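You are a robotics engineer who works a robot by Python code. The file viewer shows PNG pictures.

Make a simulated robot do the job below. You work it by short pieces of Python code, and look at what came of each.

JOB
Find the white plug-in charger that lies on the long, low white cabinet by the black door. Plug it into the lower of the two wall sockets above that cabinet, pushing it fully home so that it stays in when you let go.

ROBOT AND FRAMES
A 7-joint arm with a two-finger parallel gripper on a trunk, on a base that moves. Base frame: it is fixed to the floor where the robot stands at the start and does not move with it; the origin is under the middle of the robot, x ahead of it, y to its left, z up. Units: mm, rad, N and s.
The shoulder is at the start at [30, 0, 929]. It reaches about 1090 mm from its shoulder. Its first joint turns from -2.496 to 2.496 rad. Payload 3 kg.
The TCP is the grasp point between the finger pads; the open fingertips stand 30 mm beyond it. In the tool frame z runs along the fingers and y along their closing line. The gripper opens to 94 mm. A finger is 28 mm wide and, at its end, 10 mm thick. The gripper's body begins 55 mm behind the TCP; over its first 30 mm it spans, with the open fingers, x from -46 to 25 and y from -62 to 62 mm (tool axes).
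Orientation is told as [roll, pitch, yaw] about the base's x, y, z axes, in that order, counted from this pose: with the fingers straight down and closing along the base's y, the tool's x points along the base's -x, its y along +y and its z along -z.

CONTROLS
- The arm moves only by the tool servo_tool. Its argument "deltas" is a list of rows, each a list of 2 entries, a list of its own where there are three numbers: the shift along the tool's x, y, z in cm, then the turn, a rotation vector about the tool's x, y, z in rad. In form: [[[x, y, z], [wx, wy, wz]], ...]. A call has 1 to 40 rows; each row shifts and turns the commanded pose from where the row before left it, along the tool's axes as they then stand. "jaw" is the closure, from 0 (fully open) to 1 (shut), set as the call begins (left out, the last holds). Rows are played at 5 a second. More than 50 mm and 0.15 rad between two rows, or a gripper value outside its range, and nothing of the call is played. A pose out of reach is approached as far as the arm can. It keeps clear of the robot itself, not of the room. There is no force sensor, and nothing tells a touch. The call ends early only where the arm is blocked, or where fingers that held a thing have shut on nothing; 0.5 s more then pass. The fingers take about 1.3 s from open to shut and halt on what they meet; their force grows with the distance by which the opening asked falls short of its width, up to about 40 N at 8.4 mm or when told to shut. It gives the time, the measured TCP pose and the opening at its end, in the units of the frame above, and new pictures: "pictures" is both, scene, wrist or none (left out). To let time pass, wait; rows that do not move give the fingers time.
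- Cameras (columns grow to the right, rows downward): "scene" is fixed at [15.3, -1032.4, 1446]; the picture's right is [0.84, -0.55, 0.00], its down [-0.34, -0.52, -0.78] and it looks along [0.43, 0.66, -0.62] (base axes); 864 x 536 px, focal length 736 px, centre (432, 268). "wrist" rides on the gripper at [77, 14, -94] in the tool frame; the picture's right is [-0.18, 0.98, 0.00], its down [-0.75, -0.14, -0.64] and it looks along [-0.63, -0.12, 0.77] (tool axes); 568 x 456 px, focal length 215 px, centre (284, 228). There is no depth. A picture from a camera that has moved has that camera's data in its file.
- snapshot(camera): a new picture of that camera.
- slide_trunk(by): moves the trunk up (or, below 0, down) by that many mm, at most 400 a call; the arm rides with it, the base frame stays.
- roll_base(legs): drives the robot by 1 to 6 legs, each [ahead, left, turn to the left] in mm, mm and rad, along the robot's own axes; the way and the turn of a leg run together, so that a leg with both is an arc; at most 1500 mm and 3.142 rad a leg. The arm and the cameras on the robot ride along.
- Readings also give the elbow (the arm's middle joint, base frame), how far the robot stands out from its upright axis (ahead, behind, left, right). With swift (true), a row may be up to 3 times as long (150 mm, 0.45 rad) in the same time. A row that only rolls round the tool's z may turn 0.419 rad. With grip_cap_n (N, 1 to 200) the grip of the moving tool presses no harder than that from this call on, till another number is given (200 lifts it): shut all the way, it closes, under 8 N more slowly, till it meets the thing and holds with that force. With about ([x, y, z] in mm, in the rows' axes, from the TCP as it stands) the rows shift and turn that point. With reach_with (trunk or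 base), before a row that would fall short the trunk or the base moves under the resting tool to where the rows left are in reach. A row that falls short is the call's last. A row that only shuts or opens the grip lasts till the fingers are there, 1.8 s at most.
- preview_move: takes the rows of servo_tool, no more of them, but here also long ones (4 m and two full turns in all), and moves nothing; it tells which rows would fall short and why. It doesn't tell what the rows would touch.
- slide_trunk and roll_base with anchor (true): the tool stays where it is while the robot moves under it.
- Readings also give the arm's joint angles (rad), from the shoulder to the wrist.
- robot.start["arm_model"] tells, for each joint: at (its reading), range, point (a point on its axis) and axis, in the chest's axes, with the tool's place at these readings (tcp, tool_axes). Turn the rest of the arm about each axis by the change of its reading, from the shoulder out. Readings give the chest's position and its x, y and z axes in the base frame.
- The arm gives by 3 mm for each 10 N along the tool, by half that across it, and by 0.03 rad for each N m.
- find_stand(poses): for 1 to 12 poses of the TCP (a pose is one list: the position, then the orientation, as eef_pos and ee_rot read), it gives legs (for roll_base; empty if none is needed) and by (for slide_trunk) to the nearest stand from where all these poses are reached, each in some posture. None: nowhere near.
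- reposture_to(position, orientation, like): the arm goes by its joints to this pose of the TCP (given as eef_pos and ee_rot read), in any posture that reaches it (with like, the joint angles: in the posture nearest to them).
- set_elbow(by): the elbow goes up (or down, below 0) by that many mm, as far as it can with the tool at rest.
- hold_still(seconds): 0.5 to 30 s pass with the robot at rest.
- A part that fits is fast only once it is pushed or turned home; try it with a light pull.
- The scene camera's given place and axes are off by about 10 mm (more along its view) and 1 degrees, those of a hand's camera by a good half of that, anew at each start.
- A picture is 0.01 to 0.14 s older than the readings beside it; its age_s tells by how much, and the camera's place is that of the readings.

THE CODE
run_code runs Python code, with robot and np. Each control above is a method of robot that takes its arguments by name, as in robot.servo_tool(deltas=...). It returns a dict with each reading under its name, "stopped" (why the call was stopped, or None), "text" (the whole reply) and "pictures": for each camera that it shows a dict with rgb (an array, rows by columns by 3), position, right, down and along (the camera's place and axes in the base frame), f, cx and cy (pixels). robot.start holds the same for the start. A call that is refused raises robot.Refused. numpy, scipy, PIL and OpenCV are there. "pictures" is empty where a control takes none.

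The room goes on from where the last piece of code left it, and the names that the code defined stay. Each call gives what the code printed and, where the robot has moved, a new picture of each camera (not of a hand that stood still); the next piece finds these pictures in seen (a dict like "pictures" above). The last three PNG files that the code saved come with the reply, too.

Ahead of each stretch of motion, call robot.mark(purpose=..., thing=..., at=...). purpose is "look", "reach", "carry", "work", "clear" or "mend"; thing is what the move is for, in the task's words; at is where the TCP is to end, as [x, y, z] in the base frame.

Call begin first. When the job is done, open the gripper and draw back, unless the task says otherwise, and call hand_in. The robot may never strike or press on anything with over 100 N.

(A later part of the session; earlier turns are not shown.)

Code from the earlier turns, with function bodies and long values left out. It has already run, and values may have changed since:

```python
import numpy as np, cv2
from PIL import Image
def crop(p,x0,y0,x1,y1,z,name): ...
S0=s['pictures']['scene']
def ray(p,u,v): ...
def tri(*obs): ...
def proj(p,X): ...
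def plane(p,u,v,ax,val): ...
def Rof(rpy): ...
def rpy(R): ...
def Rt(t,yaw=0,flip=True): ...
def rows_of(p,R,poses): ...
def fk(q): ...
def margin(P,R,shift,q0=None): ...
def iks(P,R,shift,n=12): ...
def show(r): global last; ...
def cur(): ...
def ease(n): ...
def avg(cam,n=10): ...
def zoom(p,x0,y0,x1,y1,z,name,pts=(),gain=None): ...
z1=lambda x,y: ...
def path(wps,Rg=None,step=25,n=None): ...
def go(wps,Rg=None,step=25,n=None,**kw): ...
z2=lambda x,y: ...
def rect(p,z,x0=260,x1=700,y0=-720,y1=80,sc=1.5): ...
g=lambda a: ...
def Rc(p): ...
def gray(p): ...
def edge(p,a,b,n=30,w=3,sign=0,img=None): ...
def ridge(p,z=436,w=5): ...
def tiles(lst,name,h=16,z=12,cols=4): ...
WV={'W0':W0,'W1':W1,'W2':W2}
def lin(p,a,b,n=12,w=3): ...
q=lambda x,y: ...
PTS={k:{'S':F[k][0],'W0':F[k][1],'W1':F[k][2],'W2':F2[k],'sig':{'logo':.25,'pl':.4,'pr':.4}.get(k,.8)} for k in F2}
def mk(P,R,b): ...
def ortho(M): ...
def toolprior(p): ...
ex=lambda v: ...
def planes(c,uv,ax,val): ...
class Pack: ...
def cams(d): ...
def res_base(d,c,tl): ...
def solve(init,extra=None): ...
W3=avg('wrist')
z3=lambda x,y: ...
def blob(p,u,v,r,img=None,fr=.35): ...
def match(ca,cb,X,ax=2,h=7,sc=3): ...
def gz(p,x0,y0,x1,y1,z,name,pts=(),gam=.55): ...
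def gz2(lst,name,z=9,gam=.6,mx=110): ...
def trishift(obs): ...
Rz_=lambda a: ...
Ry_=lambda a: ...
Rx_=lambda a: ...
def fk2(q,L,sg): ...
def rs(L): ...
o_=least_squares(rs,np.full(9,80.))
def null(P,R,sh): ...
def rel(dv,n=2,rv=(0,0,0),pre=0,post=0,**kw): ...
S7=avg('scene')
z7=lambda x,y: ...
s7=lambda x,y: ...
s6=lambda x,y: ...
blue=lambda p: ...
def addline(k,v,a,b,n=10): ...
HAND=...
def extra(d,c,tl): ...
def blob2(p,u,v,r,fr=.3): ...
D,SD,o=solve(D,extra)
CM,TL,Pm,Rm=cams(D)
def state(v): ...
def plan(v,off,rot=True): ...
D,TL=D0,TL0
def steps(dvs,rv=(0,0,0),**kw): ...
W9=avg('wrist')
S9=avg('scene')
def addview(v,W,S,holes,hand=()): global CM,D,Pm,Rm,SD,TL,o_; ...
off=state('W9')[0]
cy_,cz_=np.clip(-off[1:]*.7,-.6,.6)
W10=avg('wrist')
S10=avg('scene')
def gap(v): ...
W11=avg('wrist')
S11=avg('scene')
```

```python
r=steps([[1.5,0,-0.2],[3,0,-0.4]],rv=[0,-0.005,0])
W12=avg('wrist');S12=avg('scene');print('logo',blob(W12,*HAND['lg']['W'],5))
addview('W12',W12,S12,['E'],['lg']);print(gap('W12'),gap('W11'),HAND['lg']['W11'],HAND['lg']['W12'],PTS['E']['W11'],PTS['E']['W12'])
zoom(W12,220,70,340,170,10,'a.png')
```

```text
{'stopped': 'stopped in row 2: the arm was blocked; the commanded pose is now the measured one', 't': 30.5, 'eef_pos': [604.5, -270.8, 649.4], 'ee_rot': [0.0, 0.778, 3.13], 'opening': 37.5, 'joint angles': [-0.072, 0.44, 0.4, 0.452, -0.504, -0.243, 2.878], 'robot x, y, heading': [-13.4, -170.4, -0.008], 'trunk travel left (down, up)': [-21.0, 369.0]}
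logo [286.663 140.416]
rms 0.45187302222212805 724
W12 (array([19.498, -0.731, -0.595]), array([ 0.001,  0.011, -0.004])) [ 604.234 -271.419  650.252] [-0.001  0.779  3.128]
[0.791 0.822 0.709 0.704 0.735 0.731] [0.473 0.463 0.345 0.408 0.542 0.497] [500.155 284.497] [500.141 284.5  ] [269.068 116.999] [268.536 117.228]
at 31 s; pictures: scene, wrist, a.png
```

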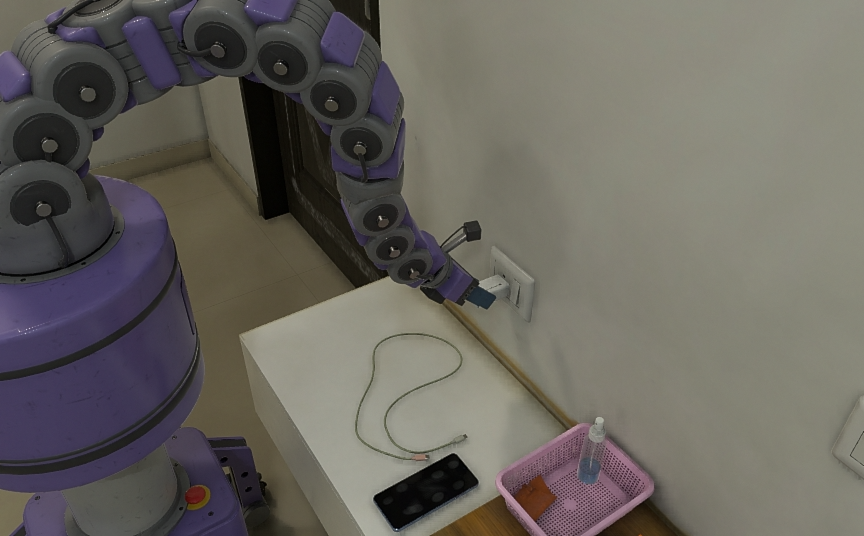

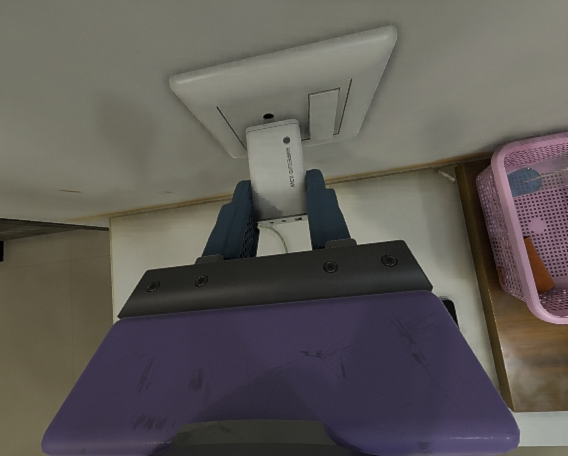

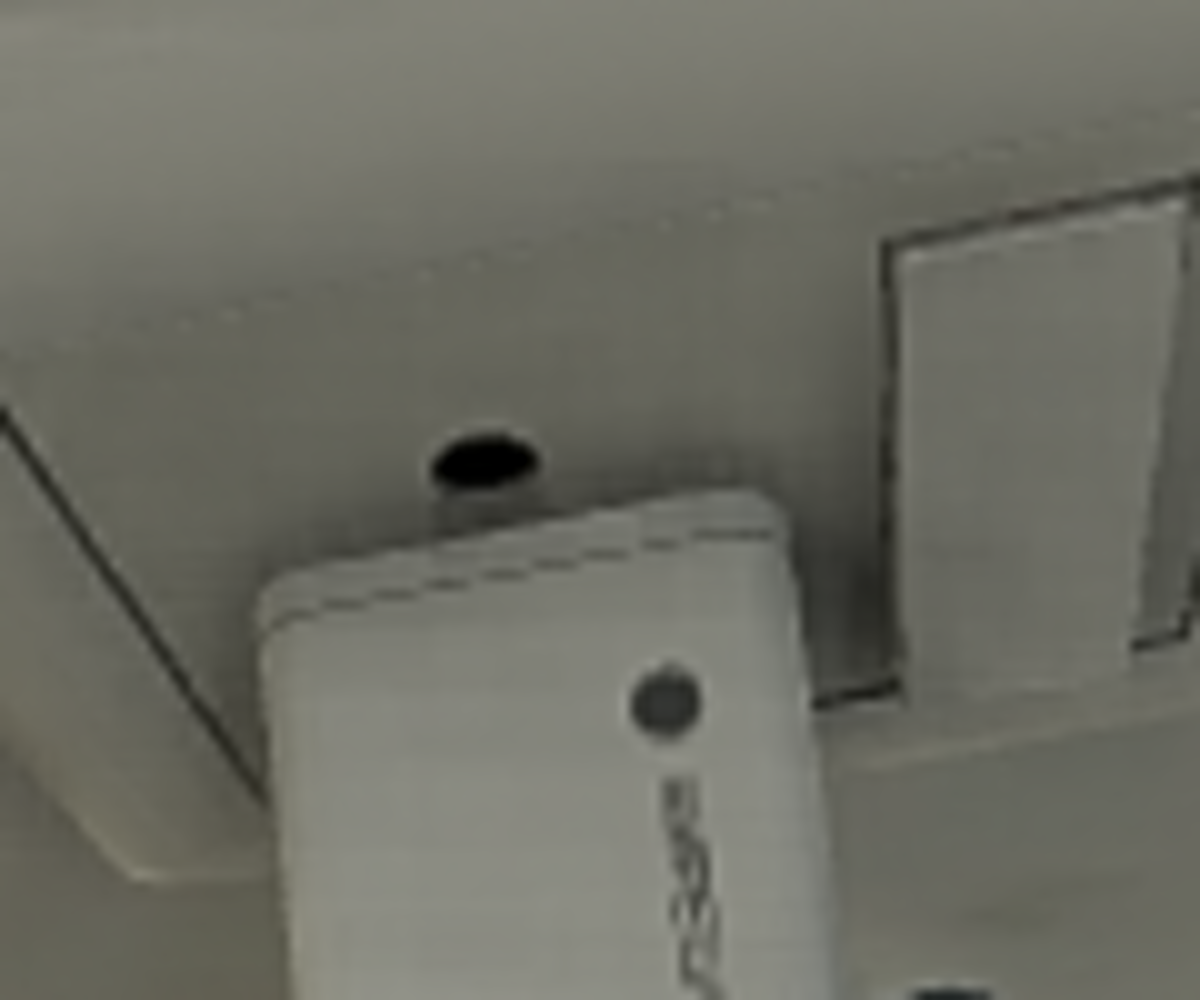

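```python
robot.mark(purpose='work',thing='white plug-in charger, light pull to check that it holds',at=[603,-271,649])
r=steps([[-1,0,0],[-2,0,0]])
W13=avg('wrist');S13=avg('scene')
for W,S in ((W11,S11),(W12,S12),(W13,S13)):
    print(blob(W,287,140,5)-blob(W,268.8,116.3,6,fr=.5),blob(S,500.1,284.5,2,blue(S),.3))
zoom(W13,220,70,340,170,10,'a.png')
```

```text
{'stopped': None, 't': 31.0, 'eef_pos': [604.5, -270.8, 649.3], 'ee_rot': [-0.001, 0.78, 3.129], 'opening': 37.5, 'joint angles': [-0.07, 0.44, 0.4, 0.452, -0.504, -0.243, 2.876], 'robot x, y, heading': [-13.8, -170.4, -0.008], 'trunk travel left (down, up)': [-21.0, 369.0]}
[18.128 23.976] [500.155 284.497]
[18.245 23.986] [500.141 284.5  ]
[18.215 24.   ] [500.133 284.5  ]
at 31 s; pictures: scene, wrist, a.png
```

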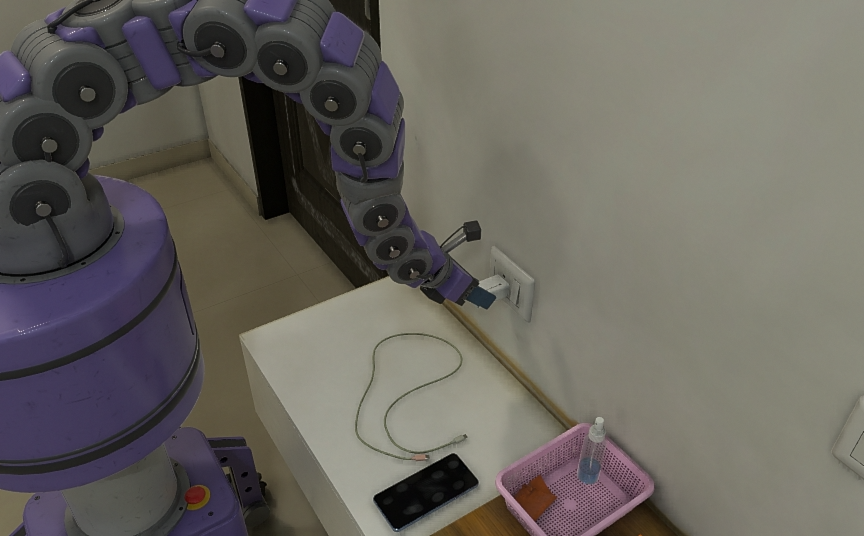

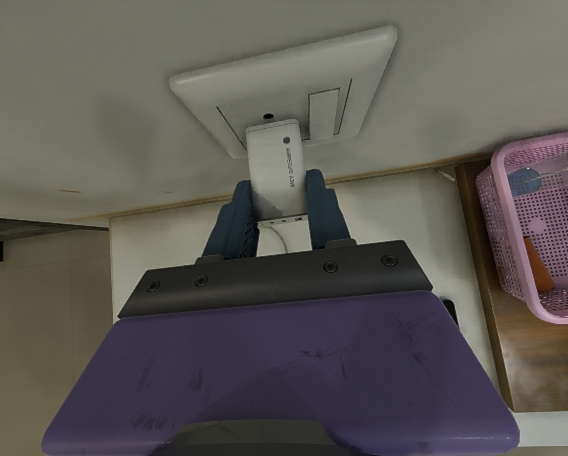

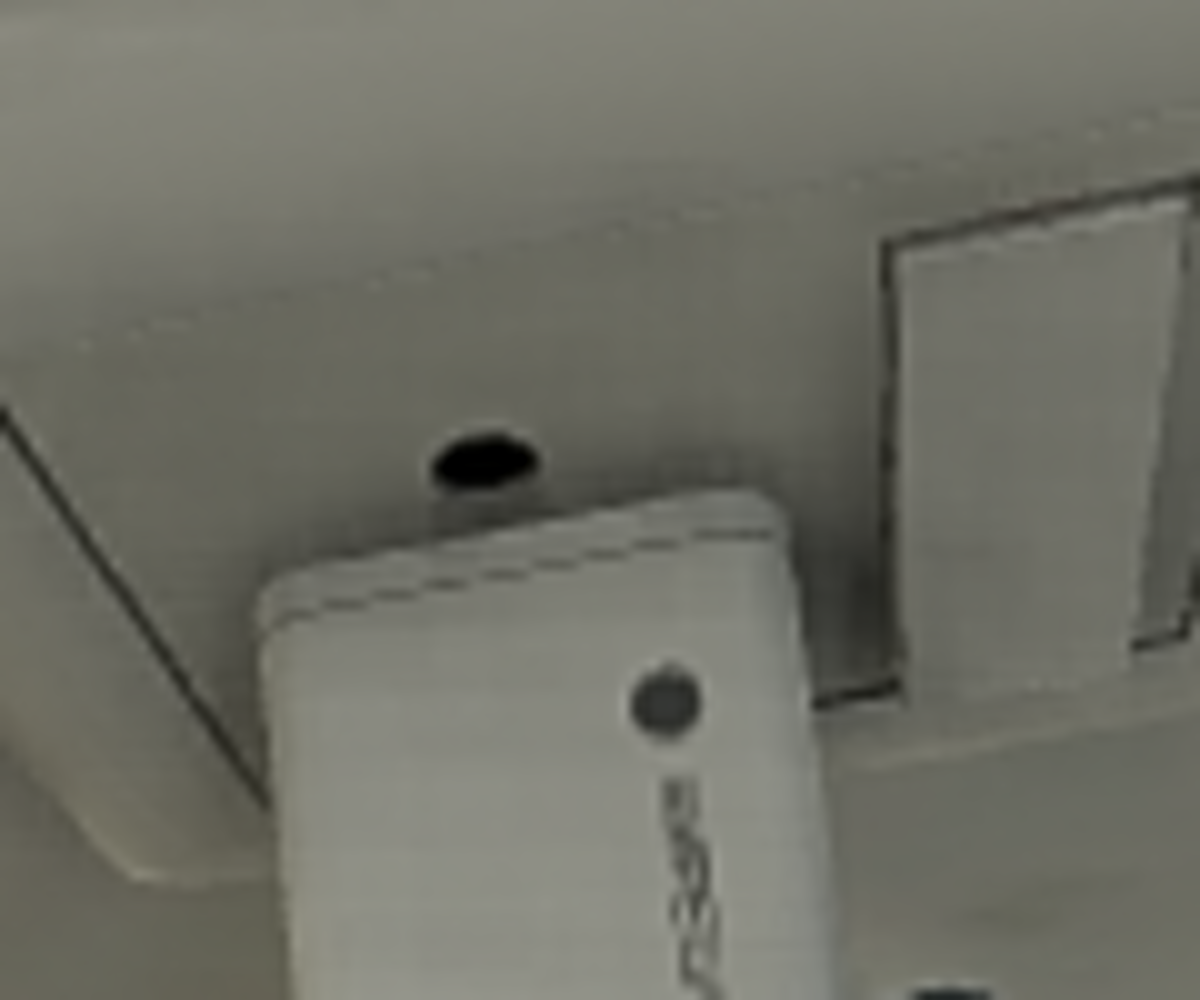

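```python
robot.mark(purpose='clear',thing='white plug-in charger',at=[515,-271,700])
r=rel([-90,0,50],n=6,pre=3,jaw=0.0)
S14=avg('scene');W14=avg('wrist');print(blob(S14,500.1,284.5,2,blue(S14),.3))
gz(S14,460,240,545,325,11,'a.png');zoom(W14,190,0,350,140,7,'b.png')
Image.fromarray(np.vstack([S0['rgb'][320:536,340:680],S14['rgb'][320:536,340:680]])).resize((850,1080)).save('c.png')
```

```text
{'stopped': None, 't': 34.7, 'eef_pos': [513.6, -271.1, 697.0], 'ee_rot': [-0.005, 0.777, 3.126], 'opening': 93.9, 'joint angles': [0.243, 0.382, 0.38, 0.586, -0.44, -0.319, 2.478], 'robot x, y, heading': [-14.0, -170.4, -0.008], 'trunk travel left (down, up)': [-21.0, 369.0]}
[499.761 284.827]
at 35 s; pictures: scene, wrist, a.png, b.png, c.png
```

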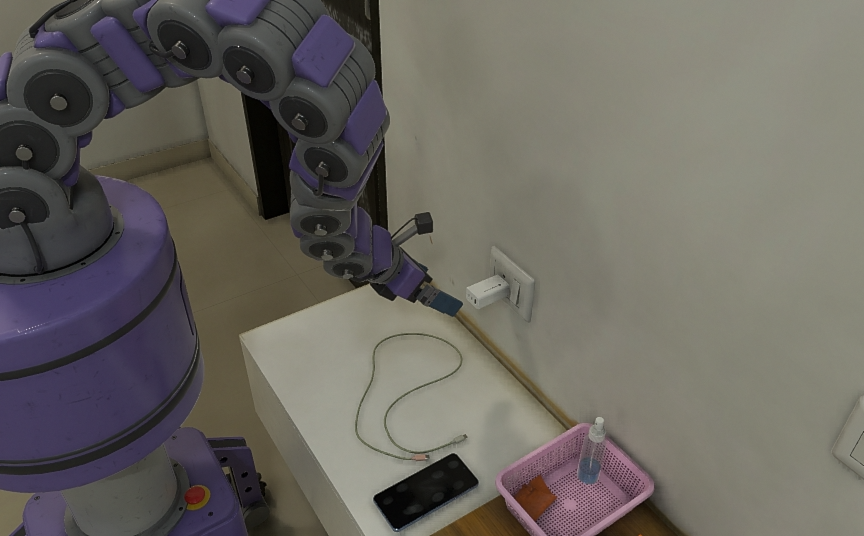

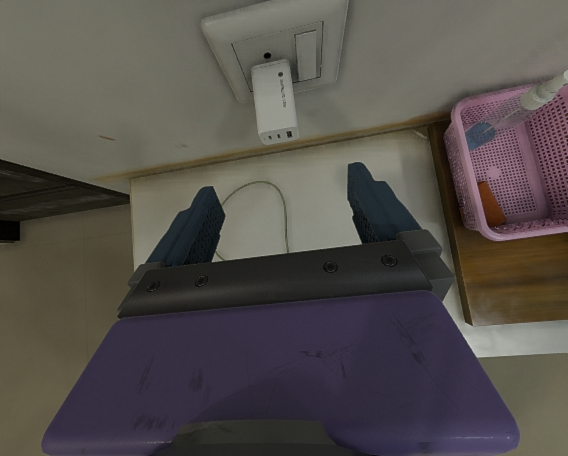

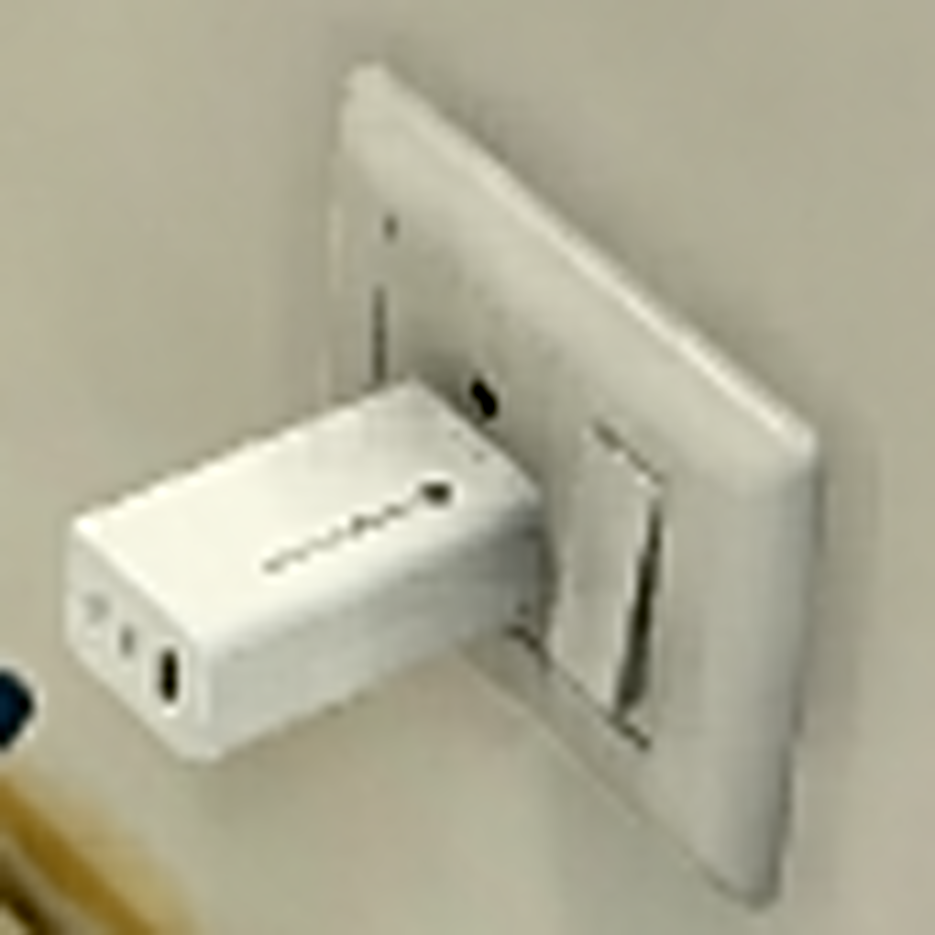

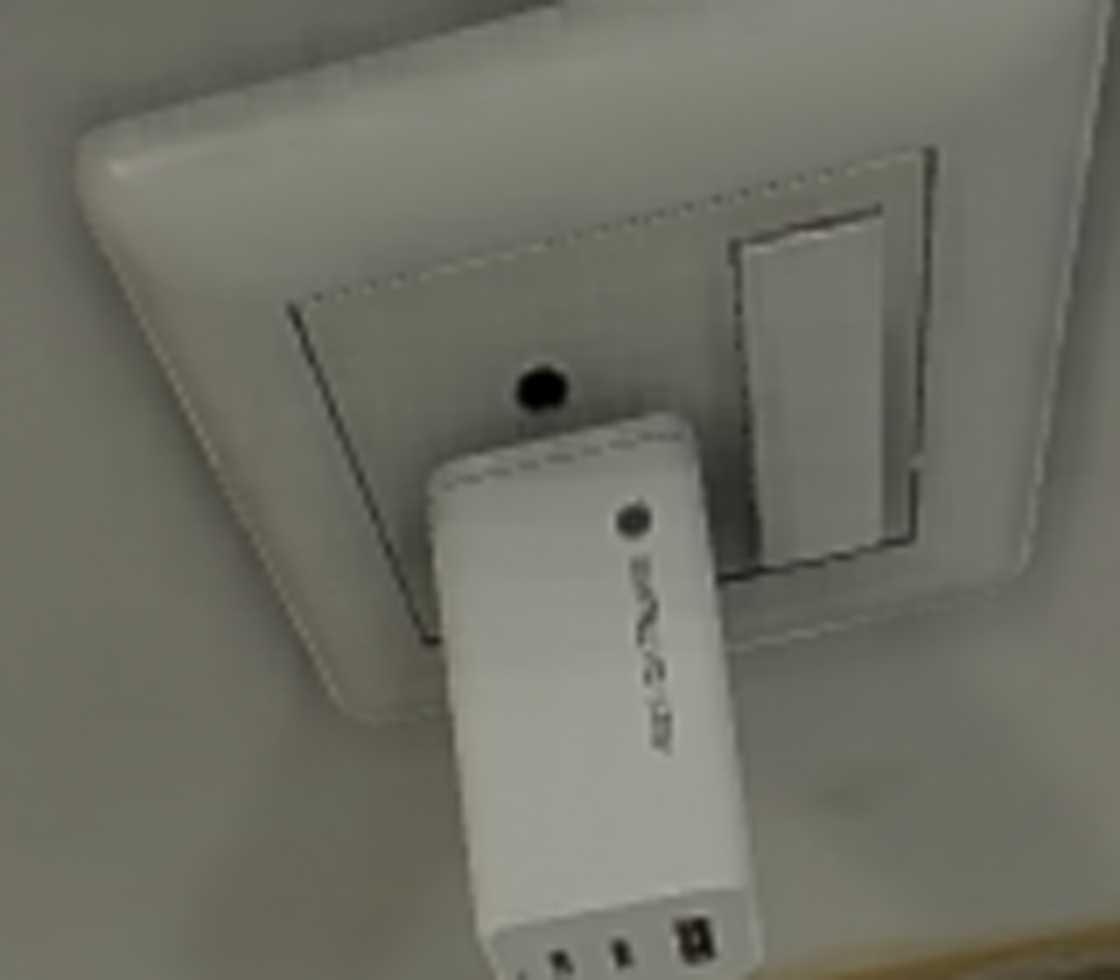

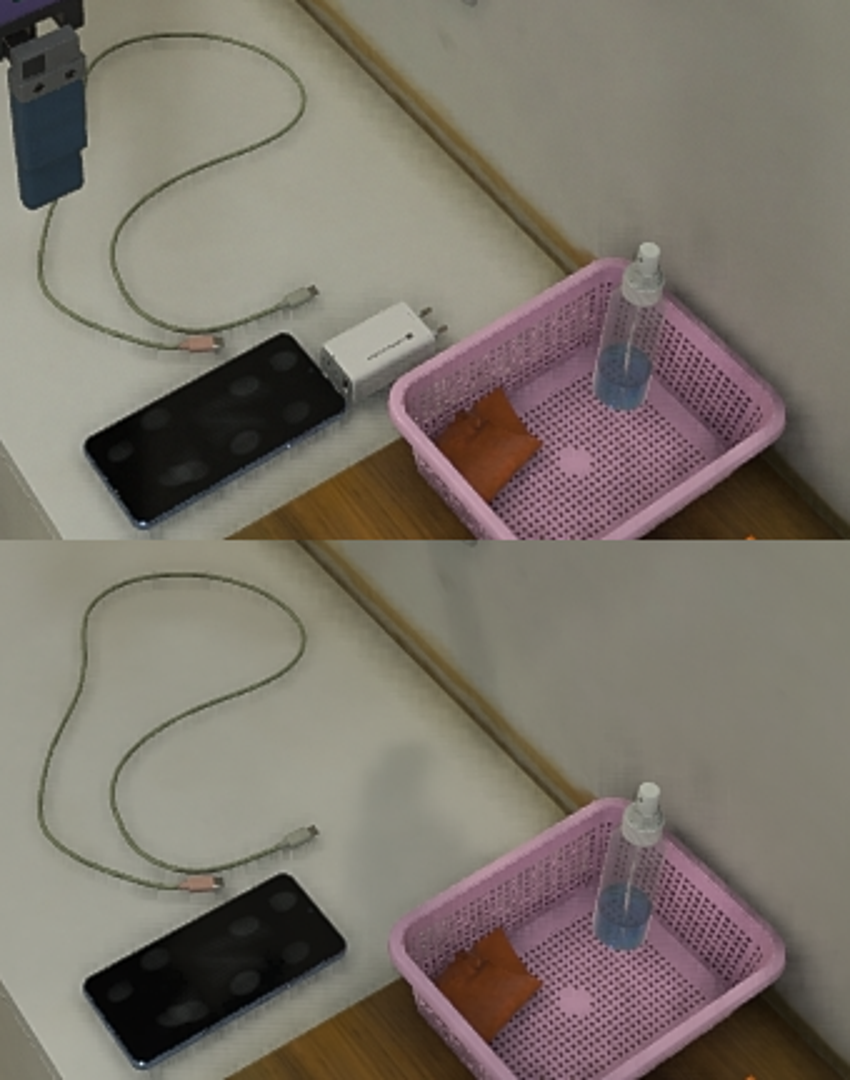

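```python
v='W14';WV[v]=W14;D['v'+v]=np.zeros(6);CM,TL,Pm,Rm=cams(D)
addline('wall',v,(140,177),(245,158),6);addline('wall',v,(310,146),(405,130),6);addline('end',v,(131,190),(134,265),8);addline('front',v,(490,357),(562,353),4)
PTS['E'][v]=blob(W14,190+541/7,388/7,6,fr=.25)
D,SD,o_=solve(D,extra);CM,TL,Pm,Rm=cams(D)
n=Rz_(D['yaw'][0])
a=tri((CM['W14'],*blob(W14,190+632/7,521/7,4)),(CM['S'],*blob(S14,499.8,284.8,2,blue(S14),.2)));b=tri((CM['W11'],*blob(W11,287,140,5)),(CM['S'],*blob(S11,500.1,284.5,2,blue(S11),.2)))
print('logo now',n.T@(a[0]-D['pE']),a[1],'pressed',n.T@(b[0]-D['pE']),b[1])
e=edge(W14,(190+480/7,449/7),(190+640/7,415/7),6,2);print('top gap',(D['pE']-planes(CM[v],e,2,a[0][2]-.6)[0])@n[:,0])
for S in (S13,S14):
    e=edge(S,(481,281.5),(494,275.7),10,2);X=planes(CM['S'],e,1,a[0][1]+27)[0];print('slope',np.polyfit(X[:,0]-660,X[:,2],1))
gz2([(S13,470,262,522,312),(S14,470,262,522,312)],'a.png',14,1,200)
```

```text
rms 0.45928030822134364 756
logo now [-15.992  -9.404  -5.756] [0.1, 0.1] pressed [-15.169  -9.428  -5.277] [0.0, 0.0]
top gap [0.783 0.771 0.76  0.853 0.893 0.933]
slope [ -0.04  639.549]
slope [ -0.018 638.955]
at 35 s; pictures: a.png
```

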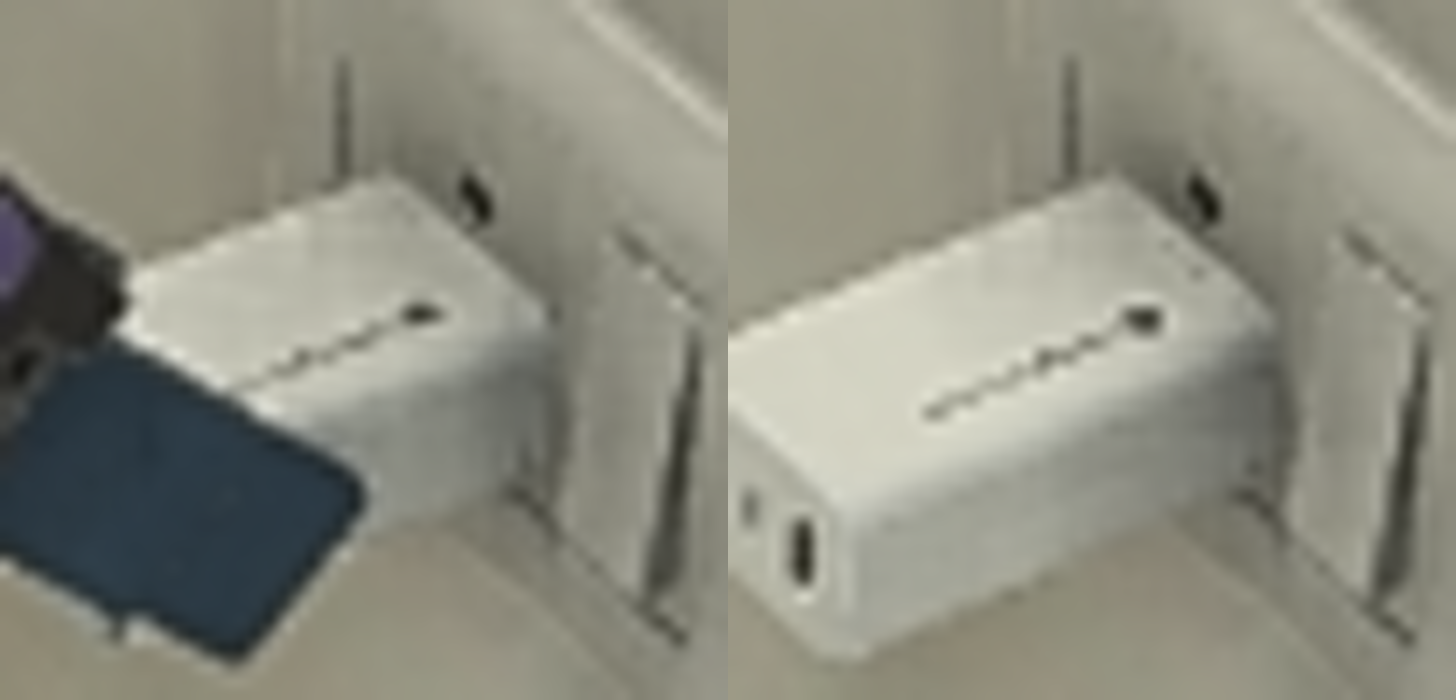

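Request:
hand_in()

```text
Handed in.
```

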